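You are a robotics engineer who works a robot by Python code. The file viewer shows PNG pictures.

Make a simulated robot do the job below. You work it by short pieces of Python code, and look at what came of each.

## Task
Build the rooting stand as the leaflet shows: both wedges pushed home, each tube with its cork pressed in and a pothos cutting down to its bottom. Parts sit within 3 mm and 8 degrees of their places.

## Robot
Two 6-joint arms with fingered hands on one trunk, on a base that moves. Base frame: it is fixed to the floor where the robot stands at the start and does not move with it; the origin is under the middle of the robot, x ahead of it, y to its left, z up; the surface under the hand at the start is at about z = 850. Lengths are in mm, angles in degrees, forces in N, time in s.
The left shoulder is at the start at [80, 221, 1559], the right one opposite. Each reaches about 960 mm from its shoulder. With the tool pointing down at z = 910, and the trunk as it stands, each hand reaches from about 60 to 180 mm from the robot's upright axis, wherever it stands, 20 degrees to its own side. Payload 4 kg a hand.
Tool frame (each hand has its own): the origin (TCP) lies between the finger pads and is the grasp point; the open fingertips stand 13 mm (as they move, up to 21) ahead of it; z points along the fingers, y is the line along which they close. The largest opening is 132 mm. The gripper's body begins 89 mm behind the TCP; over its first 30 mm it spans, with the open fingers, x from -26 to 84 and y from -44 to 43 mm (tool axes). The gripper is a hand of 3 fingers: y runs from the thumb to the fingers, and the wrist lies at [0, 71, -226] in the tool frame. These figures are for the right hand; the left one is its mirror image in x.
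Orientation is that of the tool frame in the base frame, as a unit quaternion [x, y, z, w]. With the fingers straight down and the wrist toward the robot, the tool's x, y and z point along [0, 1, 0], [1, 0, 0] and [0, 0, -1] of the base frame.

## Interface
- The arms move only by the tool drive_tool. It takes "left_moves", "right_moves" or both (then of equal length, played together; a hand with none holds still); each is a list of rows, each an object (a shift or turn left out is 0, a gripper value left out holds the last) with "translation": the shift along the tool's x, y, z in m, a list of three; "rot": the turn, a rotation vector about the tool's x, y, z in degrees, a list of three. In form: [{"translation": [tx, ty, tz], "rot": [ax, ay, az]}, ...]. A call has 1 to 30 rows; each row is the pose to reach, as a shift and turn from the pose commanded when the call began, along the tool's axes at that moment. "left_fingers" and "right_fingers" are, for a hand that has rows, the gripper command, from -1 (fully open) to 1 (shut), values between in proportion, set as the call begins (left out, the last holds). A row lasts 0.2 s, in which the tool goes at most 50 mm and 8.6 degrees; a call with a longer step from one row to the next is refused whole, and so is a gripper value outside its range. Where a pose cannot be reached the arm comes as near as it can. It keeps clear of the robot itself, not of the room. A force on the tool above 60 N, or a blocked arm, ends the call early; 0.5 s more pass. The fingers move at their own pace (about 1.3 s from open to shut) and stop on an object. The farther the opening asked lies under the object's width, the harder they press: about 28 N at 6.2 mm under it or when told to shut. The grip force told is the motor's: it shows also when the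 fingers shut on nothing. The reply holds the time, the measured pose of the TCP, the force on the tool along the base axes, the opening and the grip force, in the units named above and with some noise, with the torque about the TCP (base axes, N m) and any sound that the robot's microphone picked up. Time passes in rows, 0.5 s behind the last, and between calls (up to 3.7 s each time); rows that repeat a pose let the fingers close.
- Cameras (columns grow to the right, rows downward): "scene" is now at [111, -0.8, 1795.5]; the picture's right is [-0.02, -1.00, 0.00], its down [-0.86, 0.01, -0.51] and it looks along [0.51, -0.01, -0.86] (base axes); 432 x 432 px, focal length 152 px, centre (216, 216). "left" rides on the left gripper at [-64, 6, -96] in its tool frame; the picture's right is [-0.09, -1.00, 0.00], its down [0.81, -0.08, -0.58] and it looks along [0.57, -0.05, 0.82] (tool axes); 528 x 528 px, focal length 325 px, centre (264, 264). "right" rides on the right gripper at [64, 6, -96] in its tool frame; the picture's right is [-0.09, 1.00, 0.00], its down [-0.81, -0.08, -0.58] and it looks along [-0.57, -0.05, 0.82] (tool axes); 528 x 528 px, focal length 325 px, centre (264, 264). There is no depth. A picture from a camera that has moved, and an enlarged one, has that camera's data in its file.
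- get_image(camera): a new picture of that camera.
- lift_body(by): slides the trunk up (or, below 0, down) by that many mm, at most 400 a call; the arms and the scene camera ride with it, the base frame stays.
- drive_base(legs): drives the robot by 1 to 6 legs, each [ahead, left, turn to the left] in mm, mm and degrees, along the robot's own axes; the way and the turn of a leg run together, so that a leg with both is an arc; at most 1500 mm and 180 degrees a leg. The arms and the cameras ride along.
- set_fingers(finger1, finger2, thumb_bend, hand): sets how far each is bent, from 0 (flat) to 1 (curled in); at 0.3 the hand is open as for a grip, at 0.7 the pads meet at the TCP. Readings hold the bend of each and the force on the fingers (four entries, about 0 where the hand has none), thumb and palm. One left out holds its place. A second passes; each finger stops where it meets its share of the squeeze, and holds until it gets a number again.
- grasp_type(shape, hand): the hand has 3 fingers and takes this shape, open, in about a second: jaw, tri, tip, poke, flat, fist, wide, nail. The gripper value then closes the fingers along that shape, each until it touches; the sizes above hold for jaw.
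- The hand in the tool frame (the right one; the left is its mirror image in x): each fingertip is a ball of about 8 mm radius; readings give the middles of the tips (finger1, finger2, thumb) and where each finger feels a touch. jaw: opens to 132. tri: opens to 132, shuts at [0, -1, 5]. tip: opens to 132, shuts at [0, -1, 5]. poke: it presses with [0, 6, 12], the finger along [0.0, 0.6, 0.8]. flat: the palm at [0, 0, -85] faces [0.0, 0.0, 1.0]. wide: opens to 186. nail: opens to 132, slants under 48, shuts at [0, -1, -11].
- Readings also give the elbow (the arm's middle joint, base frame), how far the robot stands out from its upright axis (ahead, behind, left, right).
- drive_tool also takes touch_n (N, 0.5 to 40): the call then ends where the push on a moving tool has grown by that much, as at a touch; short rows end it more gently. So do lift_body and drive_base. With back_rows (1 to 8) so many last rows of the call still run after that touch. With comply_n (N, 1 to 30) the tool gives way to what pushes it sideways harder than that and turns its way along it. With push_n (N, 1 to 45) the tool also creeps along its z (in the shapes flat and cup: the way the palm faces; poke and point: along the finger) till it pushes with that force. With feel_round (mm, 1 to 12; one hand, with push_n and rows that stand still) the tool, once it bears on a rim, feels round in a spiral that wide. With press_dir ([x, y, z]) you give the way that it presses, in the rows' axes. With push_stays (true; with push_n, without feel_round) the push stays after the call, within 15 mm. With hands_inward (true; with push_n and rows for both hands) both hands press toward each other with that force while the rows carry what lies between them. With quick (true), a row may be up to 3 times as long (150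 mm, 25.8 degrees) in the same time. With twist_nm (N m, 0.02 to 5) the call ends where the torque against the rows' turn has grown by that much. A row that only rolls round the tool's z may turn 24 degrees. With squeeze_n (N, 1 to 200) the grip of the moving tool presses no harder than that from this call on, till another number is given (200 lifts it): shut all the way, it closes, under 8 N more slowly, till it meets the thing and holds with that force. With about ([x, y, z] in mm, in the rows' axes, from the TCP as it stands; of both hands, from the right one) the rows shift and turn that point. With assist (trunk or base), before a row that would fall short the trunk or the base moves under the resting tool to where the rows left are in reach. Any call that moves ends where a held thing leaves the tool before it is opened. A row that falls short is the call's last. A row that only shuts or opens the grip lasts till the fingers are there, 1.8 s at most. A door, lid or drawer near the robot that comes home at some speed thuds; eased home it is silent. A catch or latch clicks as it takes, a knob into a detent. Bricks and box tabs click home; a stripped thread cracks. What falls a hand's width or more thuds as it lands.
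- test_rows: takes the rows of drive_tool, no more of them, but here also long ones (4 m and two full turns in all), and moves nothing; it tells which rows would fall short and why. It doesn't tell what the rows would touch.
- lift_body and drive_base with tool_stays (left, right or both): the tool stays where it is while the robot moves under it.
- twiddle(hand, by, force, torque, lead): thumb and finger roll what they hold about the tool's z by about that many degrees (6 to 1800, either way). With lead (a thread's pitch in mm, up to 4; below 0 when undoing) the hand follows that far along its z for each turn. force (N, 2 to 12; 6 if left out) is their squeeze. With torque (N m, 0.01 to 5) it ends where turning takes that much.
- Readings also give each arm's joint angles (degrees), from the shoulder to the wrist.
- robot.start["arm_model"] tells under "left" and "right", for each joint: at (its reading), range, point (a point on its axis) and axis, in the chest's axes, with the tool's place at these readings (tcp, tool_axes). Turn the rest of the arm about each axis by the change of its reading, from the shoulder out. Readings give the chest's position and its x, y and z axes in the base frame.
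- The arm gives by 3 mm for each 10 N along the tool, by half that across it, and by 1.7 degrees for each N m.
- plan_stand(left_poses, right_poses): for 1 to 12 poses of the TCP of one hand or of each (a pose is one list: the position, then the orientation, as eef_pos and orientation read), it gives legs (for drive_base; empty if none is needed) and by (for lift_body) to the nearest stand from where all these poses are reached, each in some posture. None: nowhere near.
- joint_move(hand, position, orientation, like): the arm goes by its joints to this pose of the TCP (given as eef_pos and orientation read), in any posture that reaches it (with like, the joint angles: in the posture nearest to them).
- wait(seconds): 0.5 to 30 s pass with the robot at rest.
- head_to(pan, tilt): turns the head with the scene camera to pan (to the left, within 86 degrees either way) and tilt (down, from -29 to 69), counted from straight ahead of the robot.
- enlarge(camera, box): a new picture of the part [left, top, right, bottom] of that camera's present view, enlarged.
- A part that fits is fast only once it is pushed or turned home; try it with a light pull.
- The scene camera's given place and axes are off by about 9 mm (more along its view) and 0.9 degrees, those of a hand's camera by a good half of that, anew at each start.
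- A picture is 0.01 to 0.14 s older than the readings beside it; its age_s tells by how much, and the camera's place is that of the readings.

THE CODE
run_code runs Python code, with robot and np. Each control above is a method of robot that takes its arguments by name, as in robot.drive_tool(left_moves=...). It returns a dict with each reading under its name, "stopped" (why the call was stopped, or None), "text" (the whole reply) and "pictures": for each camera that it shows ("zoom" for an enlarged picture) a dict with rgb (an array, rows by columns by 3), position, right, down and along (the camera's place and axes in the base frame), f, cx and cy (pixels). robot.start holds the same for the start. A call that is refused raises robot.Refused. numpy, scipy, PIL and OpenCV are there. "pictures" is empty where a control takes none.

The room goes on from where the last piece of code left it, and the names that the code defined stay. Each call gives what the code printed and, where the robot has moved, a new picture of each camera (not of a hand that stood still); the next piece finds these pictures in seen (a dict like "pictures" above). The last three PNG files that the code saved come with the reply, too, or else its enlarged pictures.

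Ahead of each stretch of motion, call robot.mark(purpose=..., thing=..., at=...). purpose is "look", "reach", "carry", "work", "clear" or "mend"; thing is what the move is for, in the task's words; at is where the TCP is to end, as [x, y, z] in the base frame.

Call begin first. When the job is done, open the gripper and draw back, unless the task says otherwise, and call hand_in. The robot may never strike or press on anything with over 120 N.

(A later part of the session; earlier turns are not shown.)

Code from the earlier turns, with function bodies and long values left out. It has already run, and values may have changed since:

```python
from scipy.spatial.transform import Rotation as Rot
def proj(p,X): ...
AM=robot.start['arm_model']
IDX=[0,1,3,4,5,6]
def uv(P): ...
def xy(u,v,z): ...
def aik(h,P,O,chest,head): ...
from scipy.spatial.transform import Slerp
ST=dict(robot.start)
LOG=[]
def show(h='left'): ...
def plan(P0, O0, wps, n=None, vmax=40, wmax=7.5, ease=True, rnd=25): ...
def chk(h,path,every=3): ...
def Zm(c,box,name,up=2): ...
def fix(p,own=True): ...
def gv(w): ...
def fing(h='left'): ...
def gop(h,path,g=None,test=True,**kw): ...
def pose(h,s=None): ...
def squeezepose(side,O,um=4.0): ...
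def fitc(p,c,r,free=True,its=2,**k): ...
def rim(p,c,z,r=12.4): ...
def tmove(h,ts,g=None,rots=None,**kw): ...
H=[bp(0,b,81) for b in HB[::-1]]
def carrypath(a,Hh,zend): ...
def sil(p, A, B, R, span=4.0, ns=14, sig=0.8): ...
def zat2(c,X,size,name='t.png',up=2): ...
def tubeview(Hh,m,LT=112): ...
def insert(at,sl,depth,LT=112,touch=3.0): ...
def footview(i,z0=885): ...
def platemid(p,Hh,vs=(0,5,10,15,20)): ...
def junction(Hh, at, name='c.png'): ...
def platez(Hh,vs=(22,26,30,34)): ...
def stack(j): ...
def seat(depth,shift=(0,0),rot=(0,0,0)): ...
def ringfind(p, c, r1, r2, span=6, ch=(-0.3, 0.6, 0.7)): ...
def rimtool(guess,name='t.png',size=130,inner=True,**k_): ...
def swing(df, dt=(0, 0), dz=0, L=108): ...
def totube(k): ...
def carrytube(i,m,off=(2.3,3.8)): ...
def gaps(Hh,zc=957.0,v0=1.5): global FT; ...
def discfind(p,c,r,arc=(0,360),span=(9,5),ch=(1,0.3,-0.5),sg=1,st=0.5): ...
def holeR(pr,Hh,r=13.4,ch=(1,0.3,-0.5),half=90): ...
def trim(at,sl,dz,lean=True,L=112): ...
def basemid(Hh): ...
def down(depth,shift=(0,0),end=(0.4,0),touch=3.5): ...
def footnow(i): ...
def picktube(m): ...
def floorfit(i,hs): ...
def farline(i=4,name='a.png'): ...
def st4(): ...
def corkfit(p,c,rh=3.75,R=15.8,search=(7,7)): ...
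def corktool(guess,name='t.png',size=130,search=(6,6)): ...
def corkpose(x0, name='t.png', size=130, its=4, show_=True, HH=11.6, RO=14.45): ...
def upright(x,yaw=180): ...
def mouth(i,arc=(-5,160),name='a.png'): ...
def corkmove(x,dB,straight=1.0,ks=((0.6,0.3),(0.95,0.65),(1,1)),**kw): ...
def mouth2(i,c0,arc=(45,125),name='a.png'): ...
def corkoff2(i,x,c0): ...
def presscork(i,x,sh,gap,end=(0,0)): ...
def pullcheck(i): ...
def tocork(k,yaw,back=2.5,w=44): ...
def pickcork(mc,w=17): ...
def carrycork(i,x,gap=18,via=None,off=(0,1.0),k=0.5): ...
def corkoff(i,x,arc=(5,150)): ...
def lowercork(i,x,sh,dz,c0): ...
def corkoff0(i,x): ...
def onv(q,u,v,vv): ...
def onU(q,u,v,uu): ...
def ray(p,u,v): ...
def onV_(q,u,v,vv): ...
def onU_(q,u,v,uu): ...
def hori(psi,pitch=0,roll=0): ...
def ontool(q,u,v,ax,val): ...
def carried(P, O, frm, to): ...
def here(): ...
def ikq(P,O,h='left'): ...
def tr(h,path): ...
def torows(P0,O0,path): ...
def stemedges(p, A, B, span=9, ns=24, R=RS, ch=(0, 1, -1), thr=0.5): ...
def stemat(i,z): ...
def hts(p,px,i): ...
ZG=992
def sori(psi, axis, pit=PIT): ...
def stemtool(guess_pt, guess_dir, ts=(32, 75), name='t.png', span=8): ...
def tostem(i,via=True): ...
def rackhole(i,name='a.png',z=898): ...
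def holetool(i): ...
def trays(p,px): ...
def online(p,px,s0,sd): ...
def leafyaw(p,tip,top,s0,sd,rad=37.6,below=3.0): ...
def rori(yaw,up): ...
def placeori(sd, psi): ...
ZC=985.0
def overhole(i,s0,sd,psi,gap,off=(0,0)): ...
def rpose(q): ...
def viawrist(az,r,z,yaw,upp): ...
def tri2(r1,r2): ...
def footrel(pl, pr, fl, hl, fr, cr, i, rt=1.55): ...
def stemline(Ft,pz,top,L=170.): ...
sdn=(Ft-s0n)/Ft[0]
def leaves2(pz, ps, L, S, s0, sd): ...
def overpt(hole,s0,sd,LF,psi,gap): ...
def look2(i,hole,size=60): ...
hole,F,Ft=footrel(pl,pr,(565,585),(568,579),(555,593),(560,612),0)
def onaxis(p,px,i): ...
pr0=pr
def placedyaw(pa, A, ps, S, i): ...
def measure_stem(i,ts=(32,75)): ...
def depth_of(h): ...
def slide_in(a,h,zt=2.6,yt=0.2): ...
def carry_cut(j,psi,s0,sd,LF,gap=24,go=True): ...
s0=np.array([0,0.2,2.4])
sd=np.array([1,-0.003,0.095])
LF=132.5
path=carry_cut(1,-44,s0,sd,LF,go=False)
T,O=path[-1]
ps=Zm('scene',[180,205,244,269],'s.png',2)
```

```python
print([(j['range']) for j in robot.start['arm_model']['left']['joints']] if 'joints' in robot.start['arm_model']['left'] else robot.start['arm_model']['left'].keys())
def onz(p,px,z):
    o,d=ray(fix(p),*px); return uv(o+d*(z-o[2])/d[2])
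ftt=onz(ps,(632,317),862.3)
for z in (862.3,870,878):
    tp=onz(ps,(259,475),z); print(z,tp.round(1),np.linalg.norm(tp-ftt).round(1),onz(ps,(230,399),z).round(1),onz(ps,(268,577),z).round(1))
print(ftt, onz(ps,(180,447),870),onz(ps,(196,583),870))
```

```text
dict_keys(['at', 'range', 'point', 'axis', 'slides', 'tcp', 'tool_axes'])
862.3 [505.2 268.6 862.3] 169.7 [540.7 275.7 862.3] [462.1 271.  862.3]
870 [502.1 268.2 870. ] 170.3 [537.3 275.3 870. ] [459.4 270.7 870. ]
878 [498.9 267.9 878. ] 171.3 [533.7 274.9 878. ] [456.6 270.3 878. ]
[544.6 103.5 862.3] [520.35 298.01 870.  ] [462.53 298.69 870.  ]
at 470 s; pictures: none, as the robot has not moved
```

```python
pxz=onz
def onz(p,u,v,z):
    o,d=ray(p,u,v); return o+d*(z-o[2])/d[2]
for L in LOG:
    if L.get('time',0)>420 and 'left_finger_gap' in L:
        print(L['time'],L['left_finger_gap'],L['left_gripper_force'],L.get('left_bend'),L['left_finger forces'],L['left_fingertips'],L.get('left_touch'))
```

```text
422.8 25.6 0.0 [0.62, 0.62, 0.62] [0.0, 0.0, 0.0, 0.0, 0.1, 0.0] [[-11.6, 21.2, 4.8], [11.8, 21.9, 5.3], [-0.6, -22.0, 3.7]] None
424.1 25.6 0.0 [0.62, 0.62, 0.62] [0.1, 0.0, 0.0, 0.0, 0.0, 0.0] [[-11.6, 21.2, 4.8], [11.8, 21.9, 5.3], [-0.6, -22.0, 3.7]] None
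426.5 25.6 0.0 [0.62, 0.62, 0.62] [0.1, 0.0, 0.0, 0.1, 0.1, 0.1] [[-11.6, 21.2, 4.8], [11.8, 21.9, 5.3], [-0.6, -22.0, 3.7]] None
428.4 25.6 0.0 [0.62, 0.62, 0.62] [0.0, 0.1, 0.1, 0.0, 0.1, 0.0] [[-11.6, 21.2, 4.8], [11.8, 21.9, 5.3], [-0.6, -22.0, 3.7]] None
430.4 25.6 0.0 [0.62, 0.62, 0.62] [0.0, 0.0, 0.0, 0.0, 0.0, 0.0] [[-11.6, 21.2, 4.8], [11.8, 21.9, 5.3], [-0.6, -22.0, 3.7]] None
431.1 12.7 0.0 [0.68, 0.68, 0.66] [0.0, 0.1, 0.0, 0.0, 0.0, 0.0] [[-12.1, 12.0, 5.4], [11.8, 13.6, 5.0], [-0.1, -12.5, 3.0]] None
432.6 0.1 7.2 [0.72, 0.72, 0.73] [0.0, 0.1, 0.1, 0.0, 4.3, 0.1] [[-12.5, 4.5, 4.3], [12.1, 4.1, 4.0], [0.7, -5.3, 2.0]] [None, None, [0.2, -1.9, 7.5]]
433.6 16.7 0.0 [0.65, 0.65, 0.64] [0.0, 0.1, 0.0, 0.0, 0.0, 0.0] [[-11.5, 16.8, 5.2], [12.3, 16.2, 4.9], [-0.6, -18.1, 3.1]] None
434.4 16.1 0.0 [0.65, 0.65, 0.65] [0.0, 0.1, 0.0, 0.0, 0.0, 0.0] [[-11.5, 16.8, 5.2], [12.3, 16.2, 4.9], [0.1, -17.2, 4.1]] None
435.1 11.0 0.0 [0.67, 0.67, 0.67] [0.1, 0.1, 0.0, 0.0, 0.1, 0.0] [[-11.6, 12.9, 5.1], [11.6, 13.6, 4.2], [-0.4, -13.6, 4.0]] None
436.2 3.0 7.4 [0.7, 0.69, 0.69] [3.5, 3.0, 0.0, 0.0, 6.8, 0.1] [[-11.3, 8.1, 5.6], [12.0, 8.2, 4.5], [-0.2, -8.9, 2.5]] [[-10.8, 2.6, 2.8], [12.2, 3.5, 4.5], [0.0, -2.2, 3.0]]
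437.7 2.4 6.8 [0.7, 0.69, 0.69] [3.0, 3.0, 0.0, 0.1, 6.6, 0.1] [[-11.3, 8.1, 5.6], [12.0, 8.2, 4.5], [-0.2, -8.9, 2.5]] [[-10.8, 2.3, 2.8], [11.9, 3.8, 4.3], [-0.8, -1.8, 3.1]]
443.0 1.6 6.9 [0.7, 0.7, 0.69] [2.9, 2.6, 0.0, 0.2, 5.7, 0.1] [[-11.8, 6.9, 5.3], [12.0, 8.2, 4.5], [0.1, -8.5, 4.2]] [[-11.4, 1.7, 1.9], [11.7, 2.3, 3.3], [-0.8, -2.4, 3.4]]
445.0 1.2 6.9 [0.7, 0.7, 0.69] [3.0, 3.0, 0.0, 0.0, 6.1, 0.0] [[-11.8, 6.9, 5.3], [11.8, 7.5, 5.1], [0.1, -8.5, 4.2]] [[-10.8, 2.4, 2.2], [11.6, 3.4, 4.0], [-0.6, -3.2, 3.6]]
446.5 1.2 6.7 [0.7, 0.7, 0.69] [3.0, 3.1, 0.1, 0.1, 6.1, 0.0] [[-11.8, 6.9, 5.3], [11.8, 7.5, 5.1], [0.1, -8.5, 4.2]] [[-10.8, 1.9, 2.1], [11.4, 3.0, 3.9], [0.6, -3.2, 2.2]]
447.5 1.2 7.1 [0.7, 0.7, 0.69] [2.8, 3.0, 0.1, 0.0, 6.1, 0.0] [[-11.8, 6.9, 5.3], [11.8, 7.5, 5.1], [0.1, -8.5, 4.2]] [[-11.2, 1.7, 2.7], [11.7, 3.2, 3.3], [-0.6, -3.0, 3.5]]
452.0 1.1 6.9 [0.7, 0.7, 0.69] [3.1, 2.9, 0.1, 0.0, 6.2, 0.1] [[-11.8, 6.9, 5.3], [11.8, 7.5, 5.1], [0.1, -8.5, 4.2]] [[-10.9, 2.6, 1.8], [11.5, 1.7, 3.8], [0.9, -2.6, 3.3]]
453.3 1.1 7.0 [0.7, 0.7, 0.69] [2.9, 3.1, 0.1, 0.0, 6.0, 0.0] [[-11.8, 6.9, 5.3], [11.8, 7.5, 5.1], [0.1, -8.5, 4.2]] [[-11.6, 1.4, 2.2], [12.3, 1.8, 4.3], [0.3, -3.2, 3.0]]
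454.5 22.0 0.1 [0.63, 0.64, 0.63] [0.0, 0.1, 0.0, 0.0, 0.0, 0.0] [[-12.1, 18.9, 5.4], [12.4, 17.2, 5.9], [-0.7, -20.0, 3.0]] None
459.9 25.9 0.1 [0.62, 0.62, 0.62] [0.0, 0.0, 0.0, 0.0, 0.0, 0.0] [[-11.7, 20.7, 4.7], [11.2, 21.3, 5.0], [0.5, -22.3, 3.8]] None
461.9 25.9 0.0 [0.62, 0.62, 0.62] [0.0, 0.0, 0.1, 0.1, 0.0, 0.0] [[-11.7, 20.7, 4.7], [11.2, 21.3, 5.0], [0.5, -22.3, 3.8]] None
463.8 25.9 0.2 [0.62, 0.62, 0.62] [0.0, 0.1, 0.0, 0.0, 0.1, 0.0] [[-11.7, 20.7, 4.7], [11.2, 21.3, 5.0], [0.5, -22.3, 3.8]] None
465.3 12.5 0.0 [0.67, 0.66, 0.66] [0.1, 0.0, 0.0, 0.1, 0.1, 0.0] [[-12.2, 14.6, 5.1], [12.8, 14.0, 5.1], [0.3, -13.8, 4.5]] None
466.4 3.1 7.0 [0.7, 0.7, 0.69] [2.2, 3.2, 0.0, 0.0, 5.6, 0.1] [[-11.7, 8.0, 5.3], [11.9, 8.1, 5.1], [0.0, -10.3, 2.9]] [[-10.6, 1.9, 1.9], [12.3, 2.7, 4.1], [-0.6, -3.4, 1.9]]
470.3 0.0 7.3 [0.72, 0.72, 0.73] [0.1, 0.1, 0.0, 0.0, 0.0, 0.0] [[-12.2, 4.0, 5.0], [11.7, 4.0, 4.4], [-0.3, -4.8, 2.4]] None
at 470 s; pictures: none, as the robot has not moved
```

```python
def cv(px): return ((200+px[0]*260/1056-280)*1056/200,(px[1]*260/1056)*1056/200)
Oh=placeori(sdn,-51.5); Pa=xy(571.5,-312.6,1024.5); Pb=xy(571.5,-312.6,1008.45)
for A,B in [((519,247),(524,388)),((583,298),(585,424)),((680,288),(680,412)),((630,225),(632,366)),((505,291),(478,386)),((470,197),(440,320)),((20,251),(20,418))]:
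    o1,d1=ray(fix(pr0),*cv(A)); o2,d2=ray(fix(pr0),*cv(B)); X,e=tri2((o1-Pa+Pb,d1),(o2,d2)); print(uv(X).round(1),(Oh.T@(X-Pb)).round(1),round(e,2))
print(np.array(AM['left']['range']).round().tolist())
top=np.array([502.1,268.2,870]); foot=np.array([544.6,103.5,862.3]); ax=(foot-top)/np.linalg.norm(foot-top); G=top+ax*38
def downori(ax,tilt=0,pit=0):
    x=xy(*ax); z=np.array([0,0,-1.]); z=z-x*(z@x); z/=np.linalg.norm(z); return np.stack([x,np.cross(z,x),z],1)@Rot.from_euler('xy',[tilt,pit],degrees=True).as_matrix()
for tilt in (0,-15,15):
    O=downori(ax,tilt); o,D=ikq(G,O); o,D=aik('left',xy(*G),O,np.array(ST['chest position']),ST['robot x, y, heading'][2]); print(tilt,uv(O[:,2]).round(2),D,[q[IDX].round().tolist() for q in o])
for psi in (-60,-75,-90):
  for z in (1145,1010):
    o,D=aik('left',xy(571,-258.7,z),hori(psi,3),np.array(ST['chest position']),ST['robot x, y, heading'][2]); print(psi,z,D,o and [q[IDX].round().tolist() for q in o])
```

```text
[ 496.1 -203.2  983.1] [  40.2    9.4 -128.7] 0.57
[ 508.3 -221.9  979.2] [  41.6    7.3 -106.2] 0.5
[ 506.4 -237.2  979.9] [ 39.8  -3.7 -95.6] 0.64
[ 492.1 -217.2  984.7] [  37.8   -2.5 -120.5] 0.68
[ 556.8 -240.8  987.9] [ 27.6  33.4 -62.5] 5.16
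[ 517.3 -209.4  993.1] [  28.1   22.1 -112. ] 4.75
[ 489.2 -136.6  981.7] [  47.7   45.5 -184.7] 2.33
[[-107.0, 107.0], [-66.0, 124.0], [0.0, 0.0], [2.0, 147.0], [-164.0, 164.0], [-115.0, 115.0], [-172.0, 172.0]]
0 [-0.01  0.04 -1.  ] 462.0521038455748 [[-37.0, -5.0, 113.0, -36.0, -88.0, -125.0], [-37.0, -5.0, 113.0, 144.0, 88.0, 55.0]]
-15 [-0.26 -0.02 -0.96] 480.78919994654154 [[-29.0, 0.0, 109.0, -22.0, -95.0, -132.0], [-29.0, 0.0, 109.0, 158.0, 95.0, 48.0]]
15 [ 0.24  0.11 -0.96] 462.72133161899694 [[-46.0, -9.0, 112.0, -52.0, -83.0, -114.0], [-46.0, -9.0, 112.0, 128.0, 83.0, 66.0]]
-60 1145 623.4836665359027 [[-47.0, 32.0, 72.0, 72.0, -46.0, 25.0], [-47.0, 32.0, 72.0, -108.0, 46.0, -155.0]]
-60 1010 687.9985558231602 [[-47.0, 34.0, 47.0, 97.0, -43.0, -9.0], [-47.0, 34.0, 47.0, -83.0, 43.0, 171.0]]
-75 1145 652.1133481048034 [[-42.0, 38.0, 63.0, 82.0, -64.0, 15.0], [-42.0, 38.0, 63.0, -98.0, 64.0, -165.0]]
-75 1010 714.0461813875612 [[-42.0, 44.0, 28.0, 96.0, -64.0, -17.0], [-42.0, 44.0, 28.0, -84.0, 64.0, 163.0]]
-90 1145 695.8466123589699 [[-39.0, 49.0, 43.0, 88.0, -82.0, 4.0], [-39.0, 49.0, 43.0, -92.0, 82.0, -176.0]]
-90 1010 754.1966841011408 None
at 470 s; pictures: none, as the robot has not moved
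```

```python
PIT2=3.0
def pregrasp(i,psi=-38):
    S=stemat(i,ZG); ax=stemat(i,ZG+1)-S; O=sori(psi,ax,PIT2); return xy(*S)-O@np.array([0,0.2,38.]),O
def depth_of(h): return h[2]+0.85-np.tan(np.radians(PIT2))*h[0]
P0,O0=pose('left'); Tp,Op=pregrasp(2); t=uv(Tp)
path=plan(P0,O0,[(xy(700,t[1]-35,1003),hori(-36,4)),(Tp,Op)],vmax=42)
print(len(path),tr('left',path)); print([uv(q).round().astype(int).tolist() for q,o in path])
robot.mark(purpose='reach',thing='pothos cutting',at=(Tp+Op[:,2]*34).tolist())
gop('left',path,g=gv(26))
g,a,dd,h,e=measure_stem(2); print('depth',depth_of(h))
```

```text
11 every row is in reach
[[648, 174, 1130], [654, 205, 1115], [661, 241, 1097], [669, 278, 1079], [676, 314, 1061], [683, 350, 1044], [691, 387, 1026], [700, 422, 1009], [726, 446, 1000], [757, 462, 997], [770, 468, 995]]
t=473.3 stop=None left uvz=[770.49 468.18 995.76] F=[-0.94 -0.53 -0.1 ] M=[-0.03 -0.03 -0.01] gap=24.7 grip=0.1 q=[36.3, 13.7, 0.0, 77.5, 87.1, -104.3, 4.8] z=[ 0.79 -0.61 -0.09] y=[ 0.61  0.79 -0.02]
guess [ 0.   -0.28 38.04] [1.   0.   0.05]
stem at x=0 [ 0.   -1.09 37.99] slope [1.   0.01 0.05] r 2.472 24
hole 2 [795.88 445.13 898.  ] 3.612 0.01 tool [94.3 -0.4 42.9]
scaled [795.  446.  899.7] [92.74 -0.36 41.47]
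depth 37.46252549012394
at 473 s; pictures: scene, left, t.png, a.png
```

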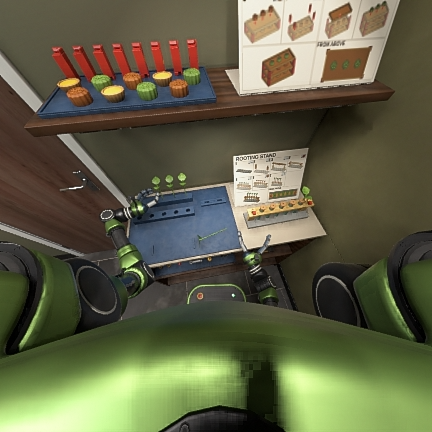

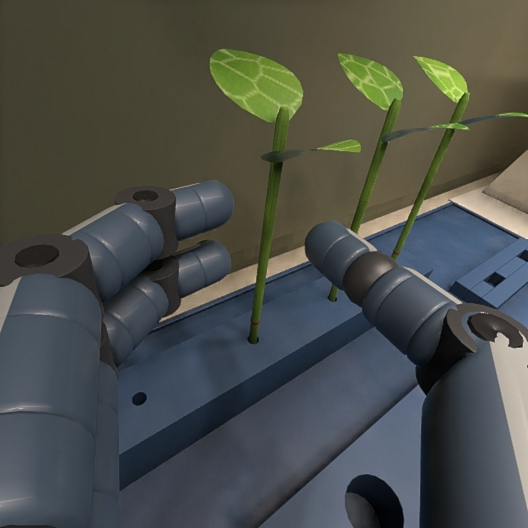

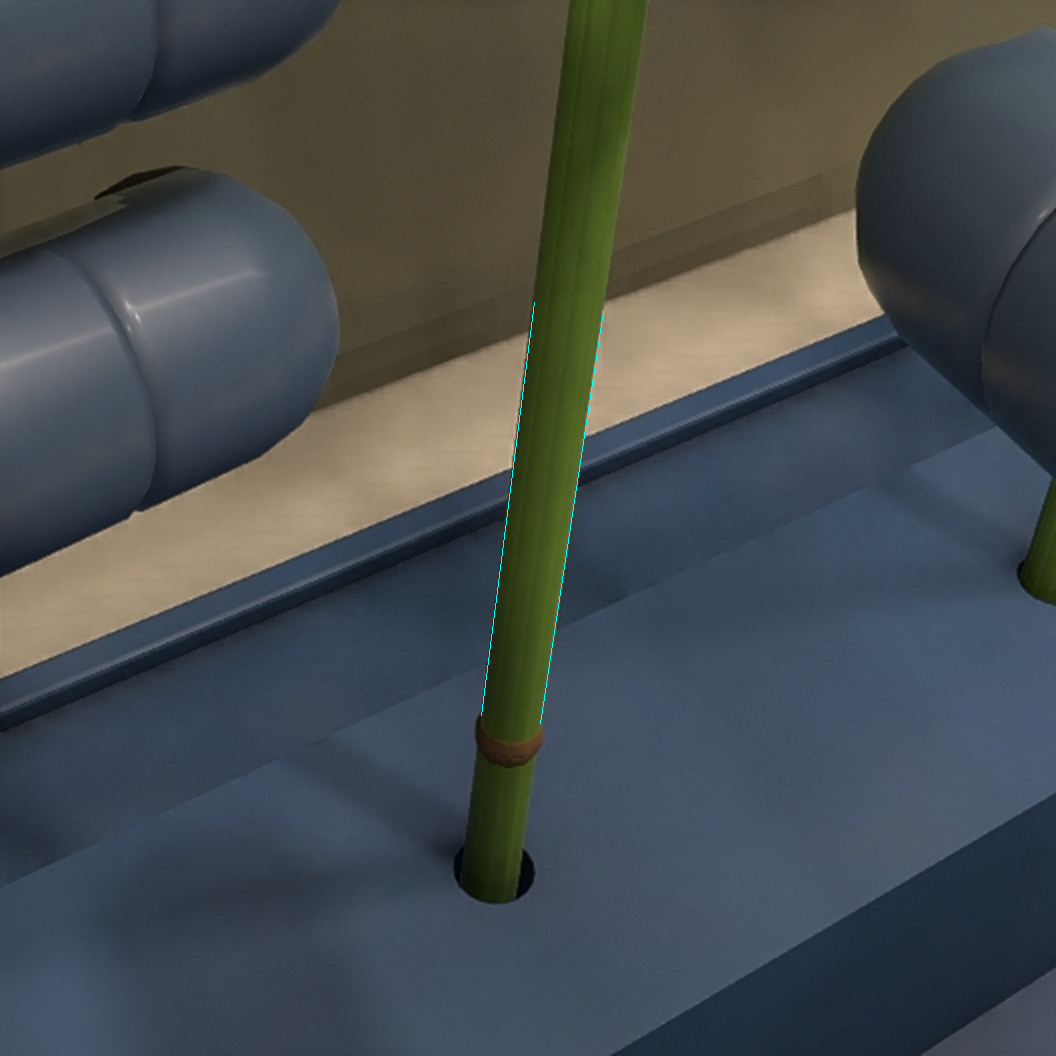

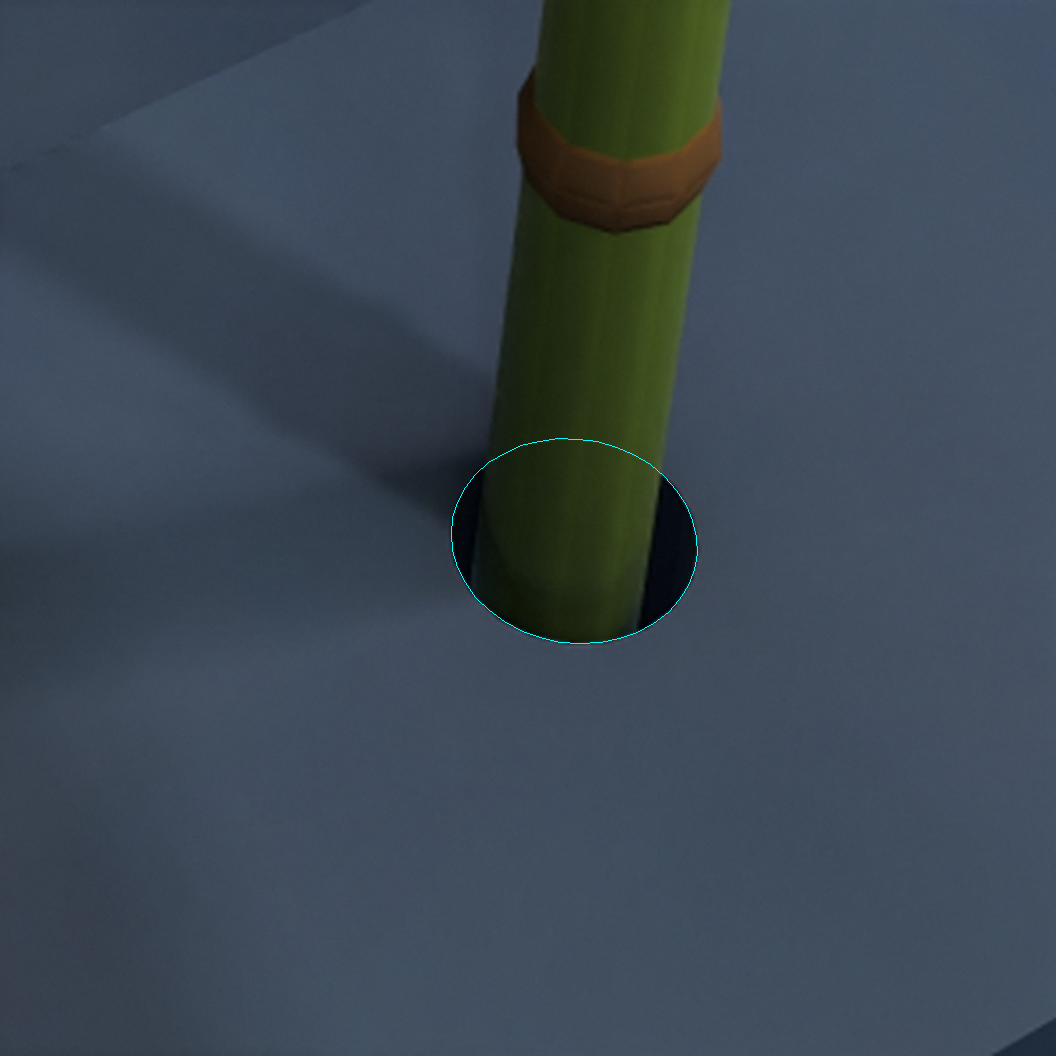

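```python
slide_in(a,h,zt=3.6,yt=0.3)
g,a,dd,h,e=measure_stem(2); print('depth',depth_of(h))
```

```text
shift [ 0.   -1.39 33.86]
t=474.6 stop=None left uvz=[796.77 446.51 993.68] F=[0.1  0.01 0.3 ] M=[-0.02  0.01  0.01] gap=12.3 grip=0.1 q=[32.6, 16.1, 0.0, 73.6, 86.7, -100.4, 3.4] z=[ 0.79 -0.61 -0.09] y=[ 0.61  0.79 -0.02]
guess [0.   0.72 3.89] [1.   0.   0.05]
stem at x=0 [0.   0.85 3.9 ] slope [1.   0.01 0.05] r 2.491 24
hole 2 [796.85 445.18 898.  ] 3.653 0.01 tool [95.2  1.2  9.5]
scaled [795.5 446.5 901.5] [91.92  1.36  7.28]
depth 3.3142016888340162
at 475 s; pictures: scene, left, t.png, a.png
```

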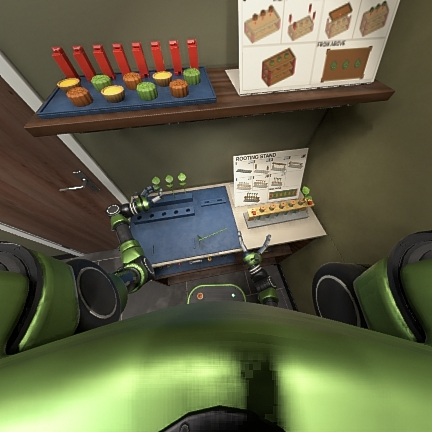

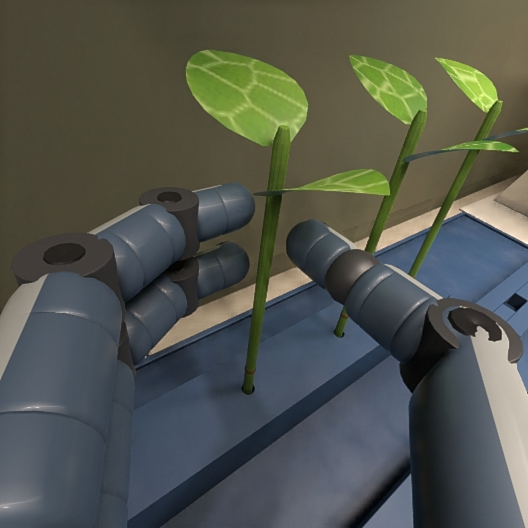

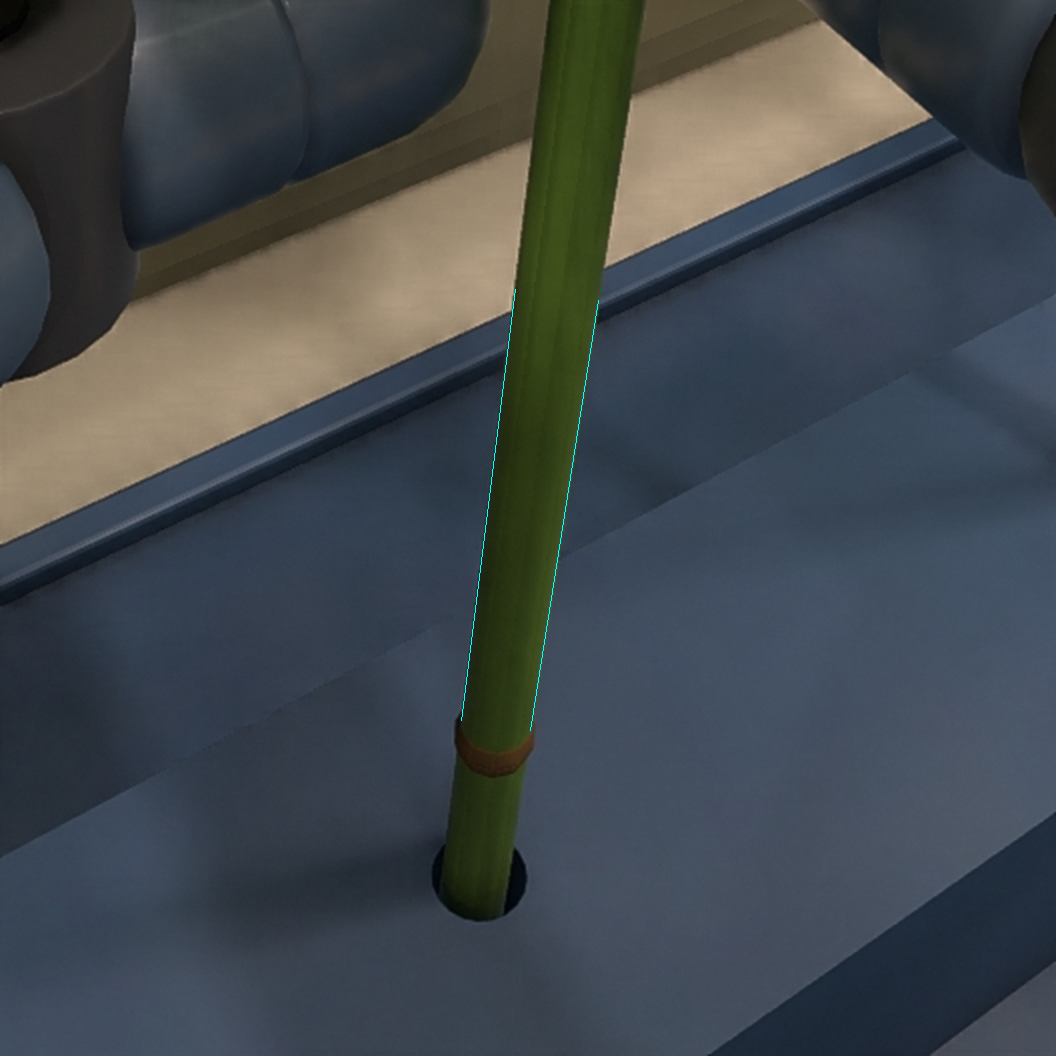

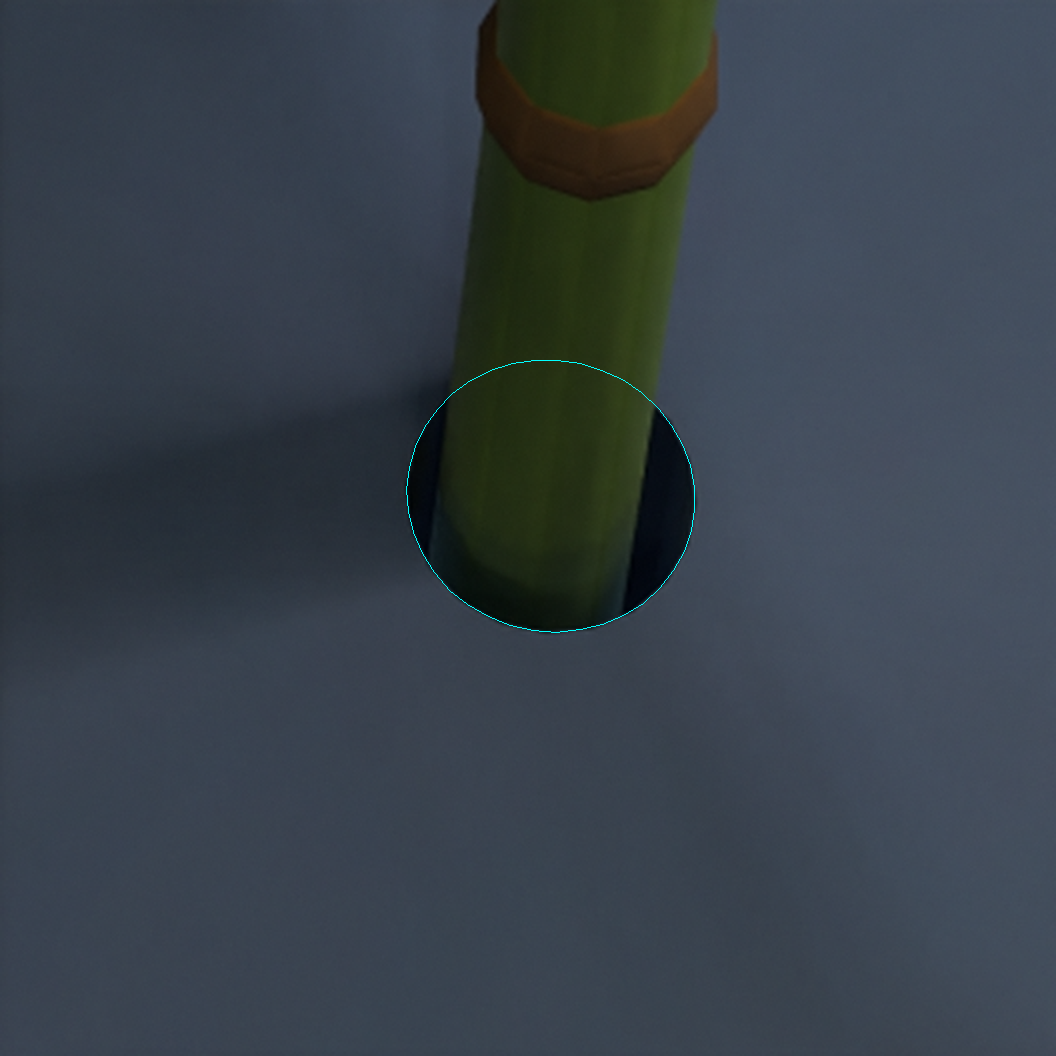

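```python
tmove('left',[(0,0,0)],g=gv(2.5),squeeze_n=3)
fing()
def touches(n=12):
    T=[]
    for k in range(n):
        r=robot.get_image(camera='left'); t=r.get('left_touch')
        if t and all(x is not None for x in t): T.append(t)
    if not T: print('no touch readings',list(r.keys())); return None
    T=np.array(T,float); print(r.get('time'),len(T),T.mean(0).round(2).tolist(),T.std(0).mean().round(2)); return T.mean(0)
tt=touches()
a,dd,e=stemtool((0,0.8,4.0),(1,0,0.052))
```

```text
t=475.6 stop=None left uvz=[796.75 446.1  993.63] F=[-0.77 -0.3   0.  ] M=[-0.01  0.01  0.01] gap=1.8 grip=3.0 q=[32.5, 16.1, 0.0, 73.7, 86.7, -100.4, 3.5] z=[ 0.79 -0.61 -0.09] y=[ 0.61  0.79 -0.02]
[[-11.7, 9.4, 6.1], [12.1, 10.6, 5.2], [0.2, -10.7, 3.5]] [1.8, 1.3, 0.0, 0.1, 3.2, 0.1] {'left_touch': [[-11.8, 1.7, 4.1], [11.9, 2.9, 4.4], [0.2, -3.0, 3.8]]}
no touch readings ['stopped', 'text', 'taken', 'pictures']
stem at x=0 [0.   0.56 3.98] slope [1.   0.02 0.05] r 2.456 24
at 476 s; pictures: scene, left, t.png
```

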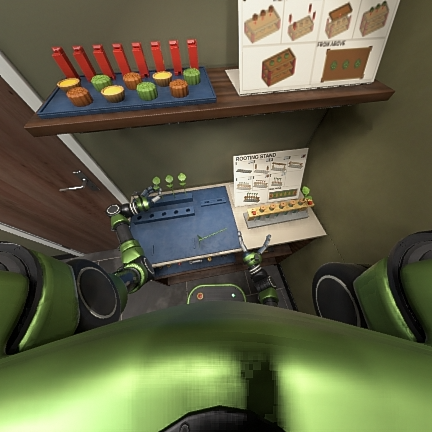

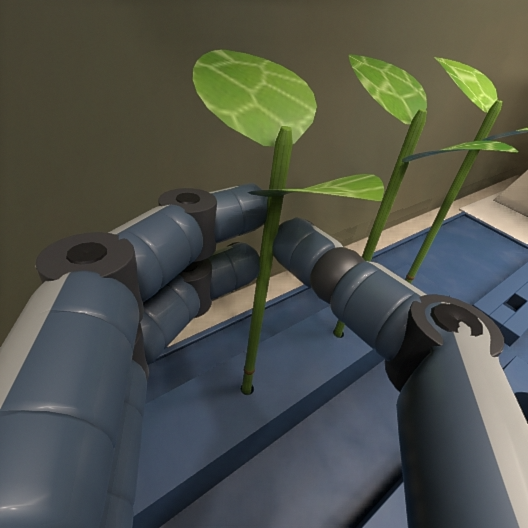

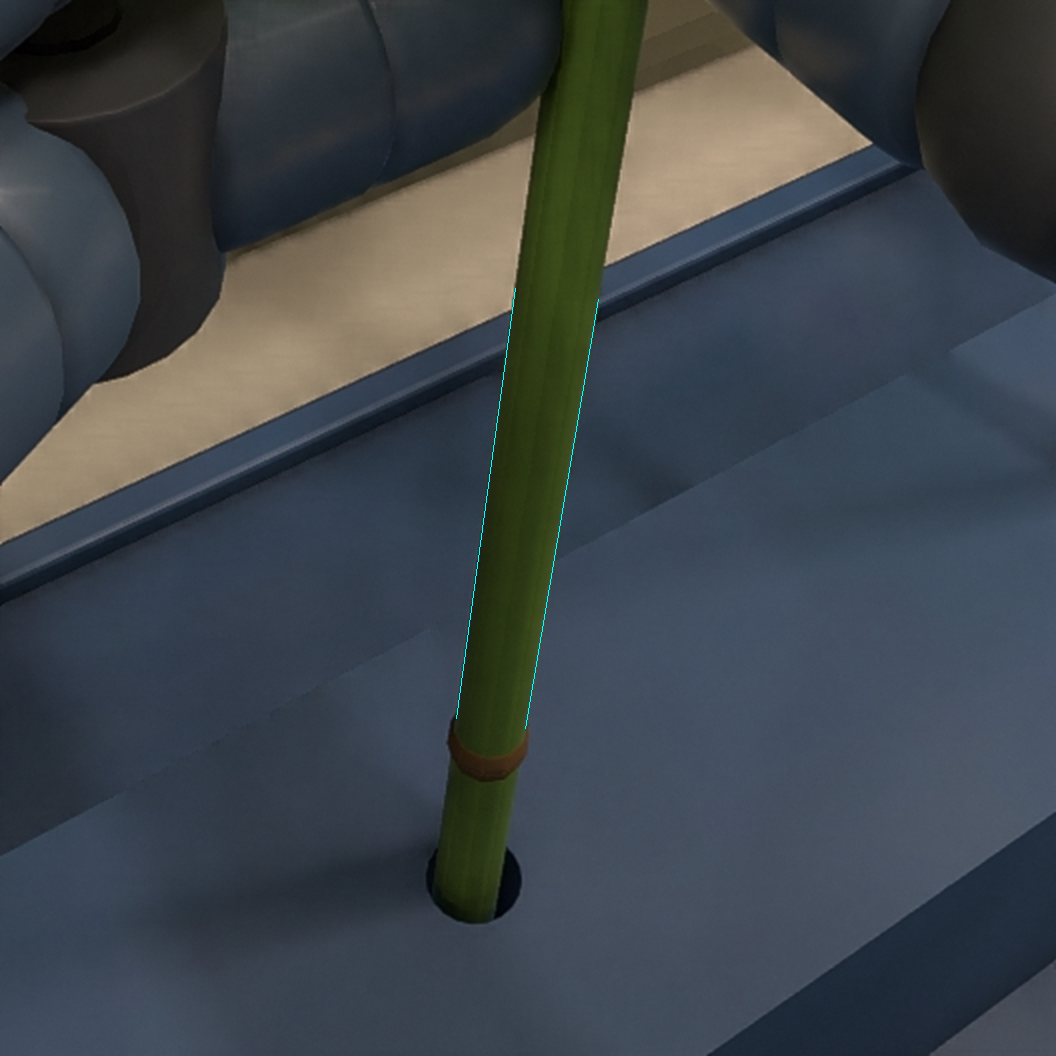

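```python
pz0=Zm('left',[150,20,450,320],'c0.png',2)
s0=np.array([0,0.56,3.8]); sd=np.array([1,0.018,0.05]); u_=-sd/np.linalg.norm(sd)
robot.mark(purpose='carry',thing='pothos cutting',at=xy(571,-258.7,1009).tolist())
tmove('left',[u_*s for s in (3,9,16,23,28)])
fing()
pz=Zm('left',[150,20,450,320],'c.png',2)
a,dd,e=stemtool((0,0.8,4.0),(1,0,0.052))
```

```text
t=477.1 stop=None left uvz=[ 798.67  444.46 1020.52] F=[0.33 0.55 0.  ] M=[-0.    0.03 -0.01] gap=0.9 grip=2.8 q=[32.4, 15.9, 0.0, 78.6, 87.6, -100.4, 8.3] z=[ 0.79 -0.61 -0.09] y=[ 0.61  0.79 -0.02]
[[-12.0, 8.4, 6.5], [12.1, 10.6, 5.2], [0.2, -10.7, 3.5]] [2.0, 1.3, 0.1, 0.1, 3.5, 0.0] {'left_touch': [[-11.2, 2.2, 3.8], [11.5, 3.2, 4.6], [0.3, -2.9, 3.5]]}
stem at x=0 [0.   0.49 3.98] slope [1.   0.02 0.05] r 2.471 23
at 477 s; pictures: scene, left, c0.png, c.png, t.png
```

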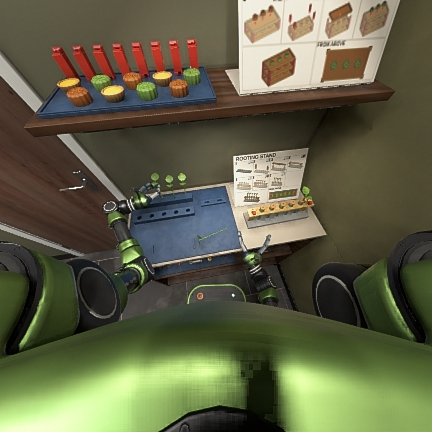

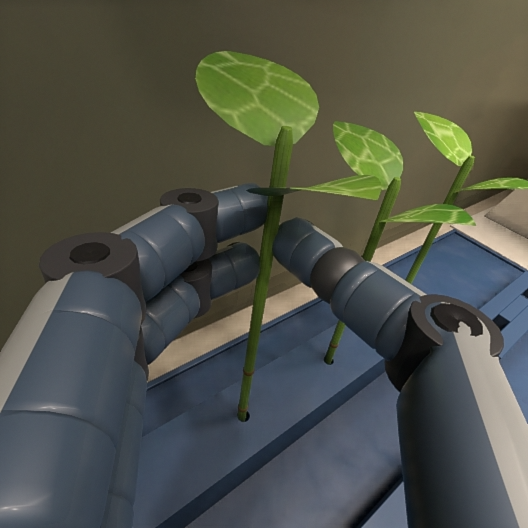

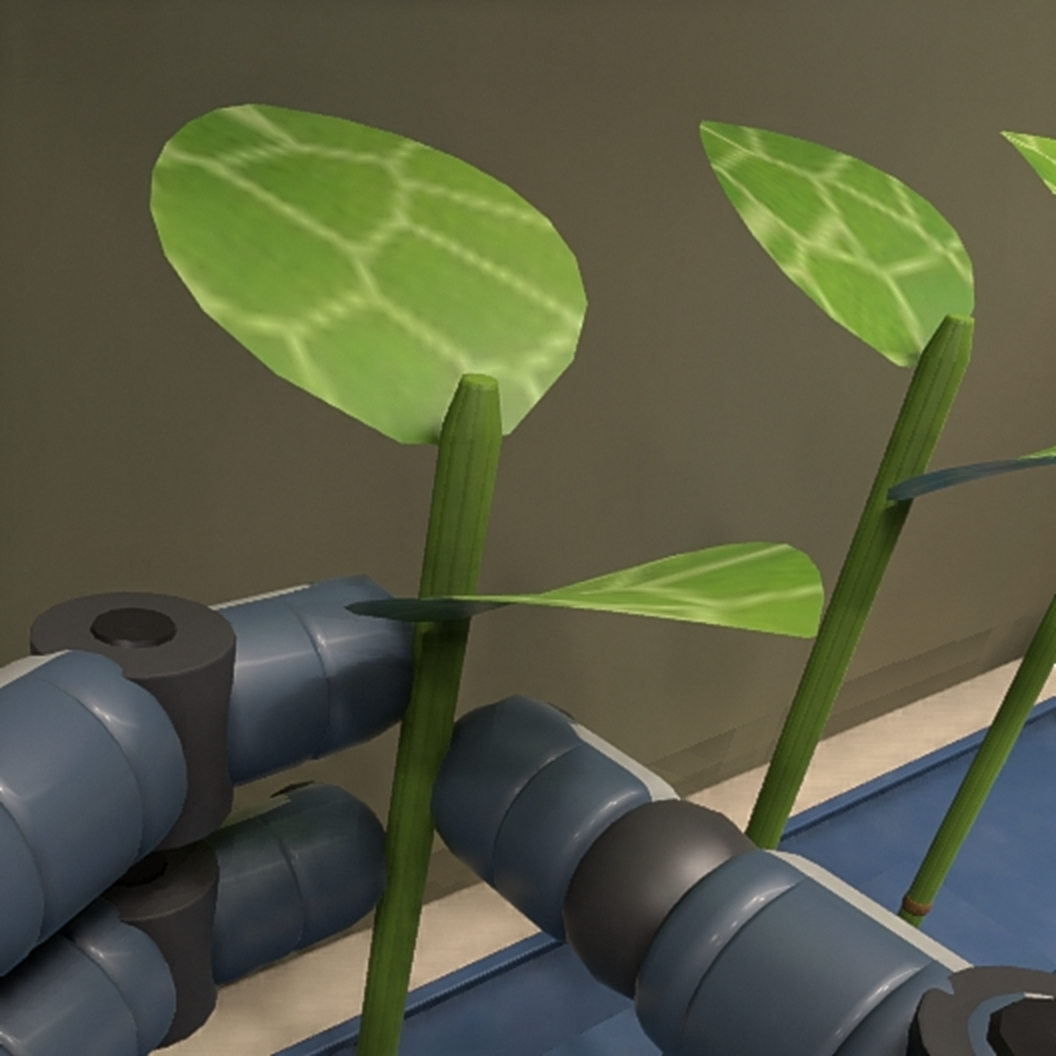

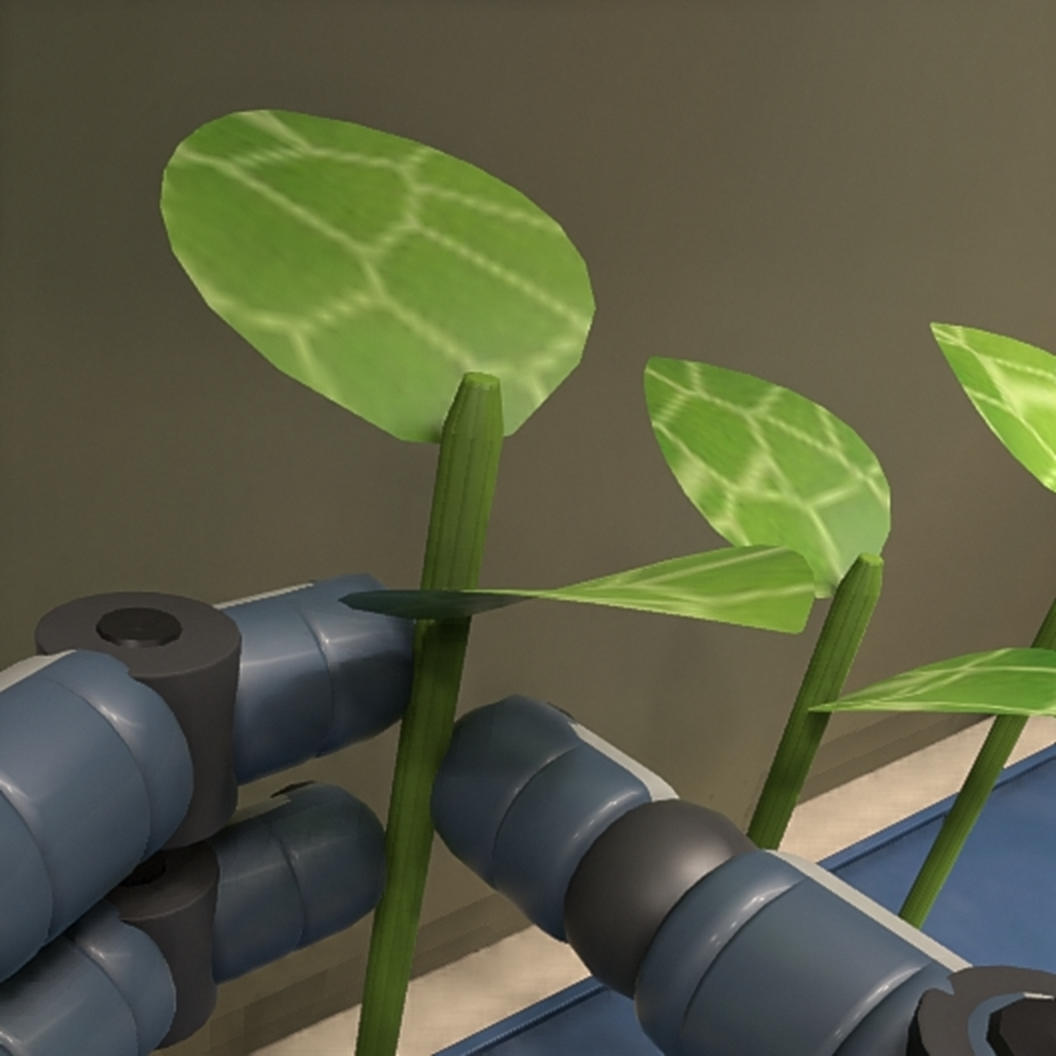

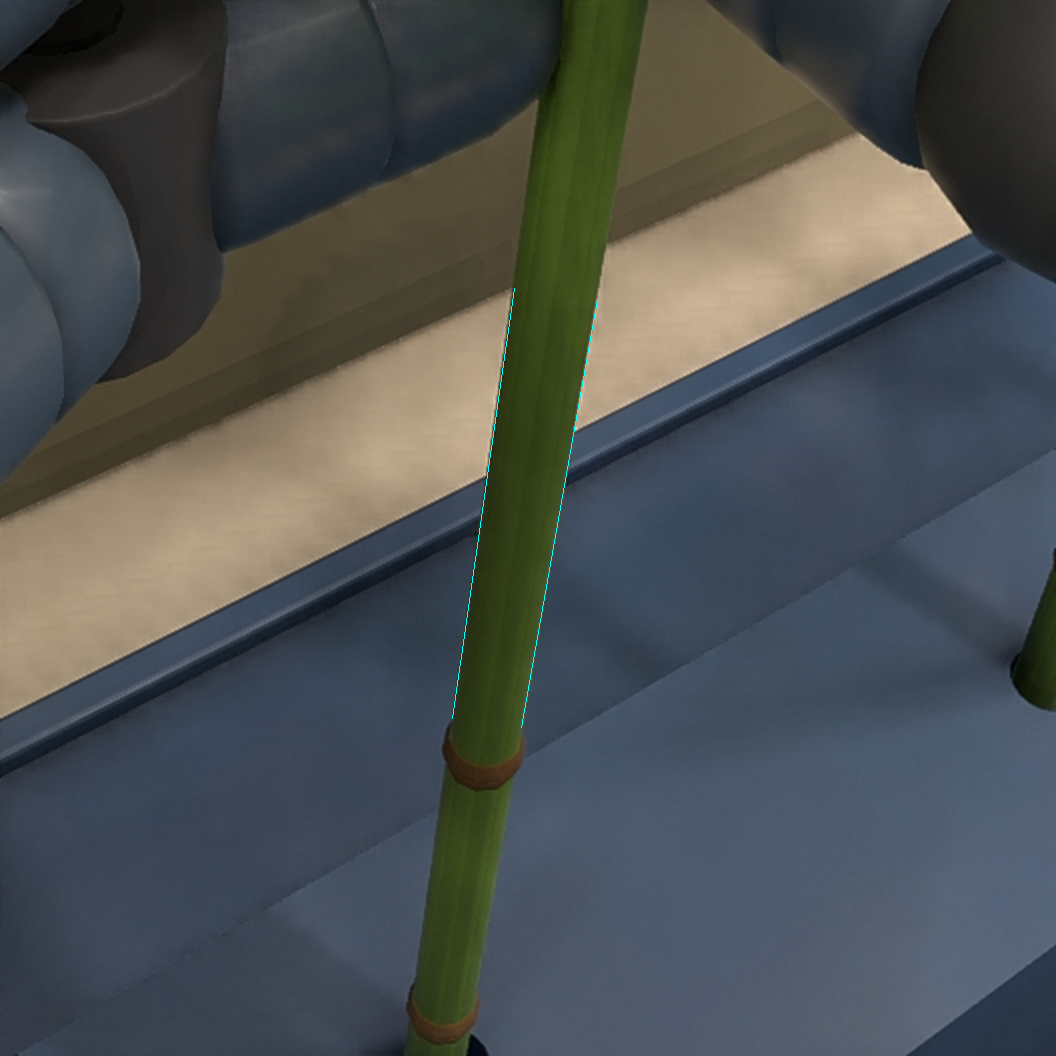

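```python
leafyaw(pz,(800,633),(481,381),s0,sd)
def carry_cut(j,psi,s0,sd,LF,gap=22,go=True,lift=(4,12,22)):
    P0,O0=pose('left'); upv=-O0@(sd/np.linalg.norm(sd)); p=uv(P0)
    T,O=overpt(xy(H[j][0],H[j][1],ZC),s0,sd,LF,psi,gap); t=uv(T)
    first=[(P0+upv*s,O0) for s in lift]
    Pa=first[-1][0]; Om=Slerp([0,1],Rot.from_matrix(np.array([O0,O])))(0.3).as_matrix()
    wps=[(Pa+upv*22,O0),(xy(p[0]-52,p[1]-22,1088),O0),(xy(690,p[1]-130,1128),Om),(xy(t[0]+8,t[1]+60,t[2]+8),O),(T,O)]
    rest=plan(Pa,O0,wps,ease=True,vmax=40,rnd=20)
    path=first+rest
    print(len(path),tr('left',path)); print([uv(q).round().astype(int).tolist() for q,o in path])
    if go: gop('left',path); fing()
    return path
sd=np.array([1,0.022,0.045]); LF=132.0
path=carry_cut(1,-34,s0,sd,LF,go=False); chk('left',path,5)
T,O=path[-1]; print(tr('left',path+[(T-[0,0,k],O) for k in (60,130)])); chk('left',[(T-[0,0,k],O) for k in (0,40,80,130)],1)
```

```text
top -38.6 by radius [(np.float64(28.6), np.float64(3.0)), (np.float64(104.6), np.float64(22.4))] by height 28.6 37.6
25 every row is in reach
[[799, 444, 1025], [799, 444, 1033], [800, 444, 1042], [799, 443, 1056], [779, 435, 1074], [748, 418, 1088], [729, 388, 1101], [711, 355, 1113], [694, 322, 1125], [683, 285, 1129], [675, 247, 1131], [666, 209, 1132], [658, 171, 1133], [649, 133, 1135], [641, 94, 1136], [632, 56, 1138], [624, 18, 1139], [615, -20, 1141], [607, -58, 1142], [598, -96, 1144], [590, -135, 1145], [581, -173, 1146], [574, -211, 1145], [569, -244, 1141], [568, -257, 1139]]
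0 [ 799.  444. 1025.] wrist [ 665.  638. 1044.] D607 [  32.   17.   78.   88. -100.    8.]
5 [ 748.  418. 1088.] wrist [ 614.  612. 1107.] D523 [  31.    9.   99.   90. -100.   22.]
10 [ 675.  247. 1131.] wrist [ 535.  437. 1146.] D414 [  7.  -6. 122.  80. -77.  32.]
15 [ 632.   56. 1138.] wrist [ 489.  244. 1150.] D430 [-27.  -2. 119.  58. -47.  44.]
20 [ 590. -135. 1145.] wrist [ 443.   51. 1154.] D527 [-50.  15.  98.  31. -29.  64.]
24 [ 568. -257. 1139.] wrist [ 420.  -72. 1148.] D620 [-58.  31.  73.  21. -16.  72.]
every row is in reach
0 [ 568. -257. 1139.] wrist [ 420.  -72. 1148.] D620 [-58.  31.  73.  21. -16.  72.]
1 [ 568. -257. 1099.] wrist [ 420.  -72. 1108.] D638 [-58.  30.  68.  33. -11.  59.]
2 [ 568. -257. 1059.] wrist [ 420.  -72. 1068.] D657 [-58.  30.  61.  70.  -6.  23.]
3 [ 568. -257. 1009.] wrist [ 420.  -72. 1018.] D684 [-58.  32.  49. 142. -10. -50.]
at 477 s; pictures: scene
```

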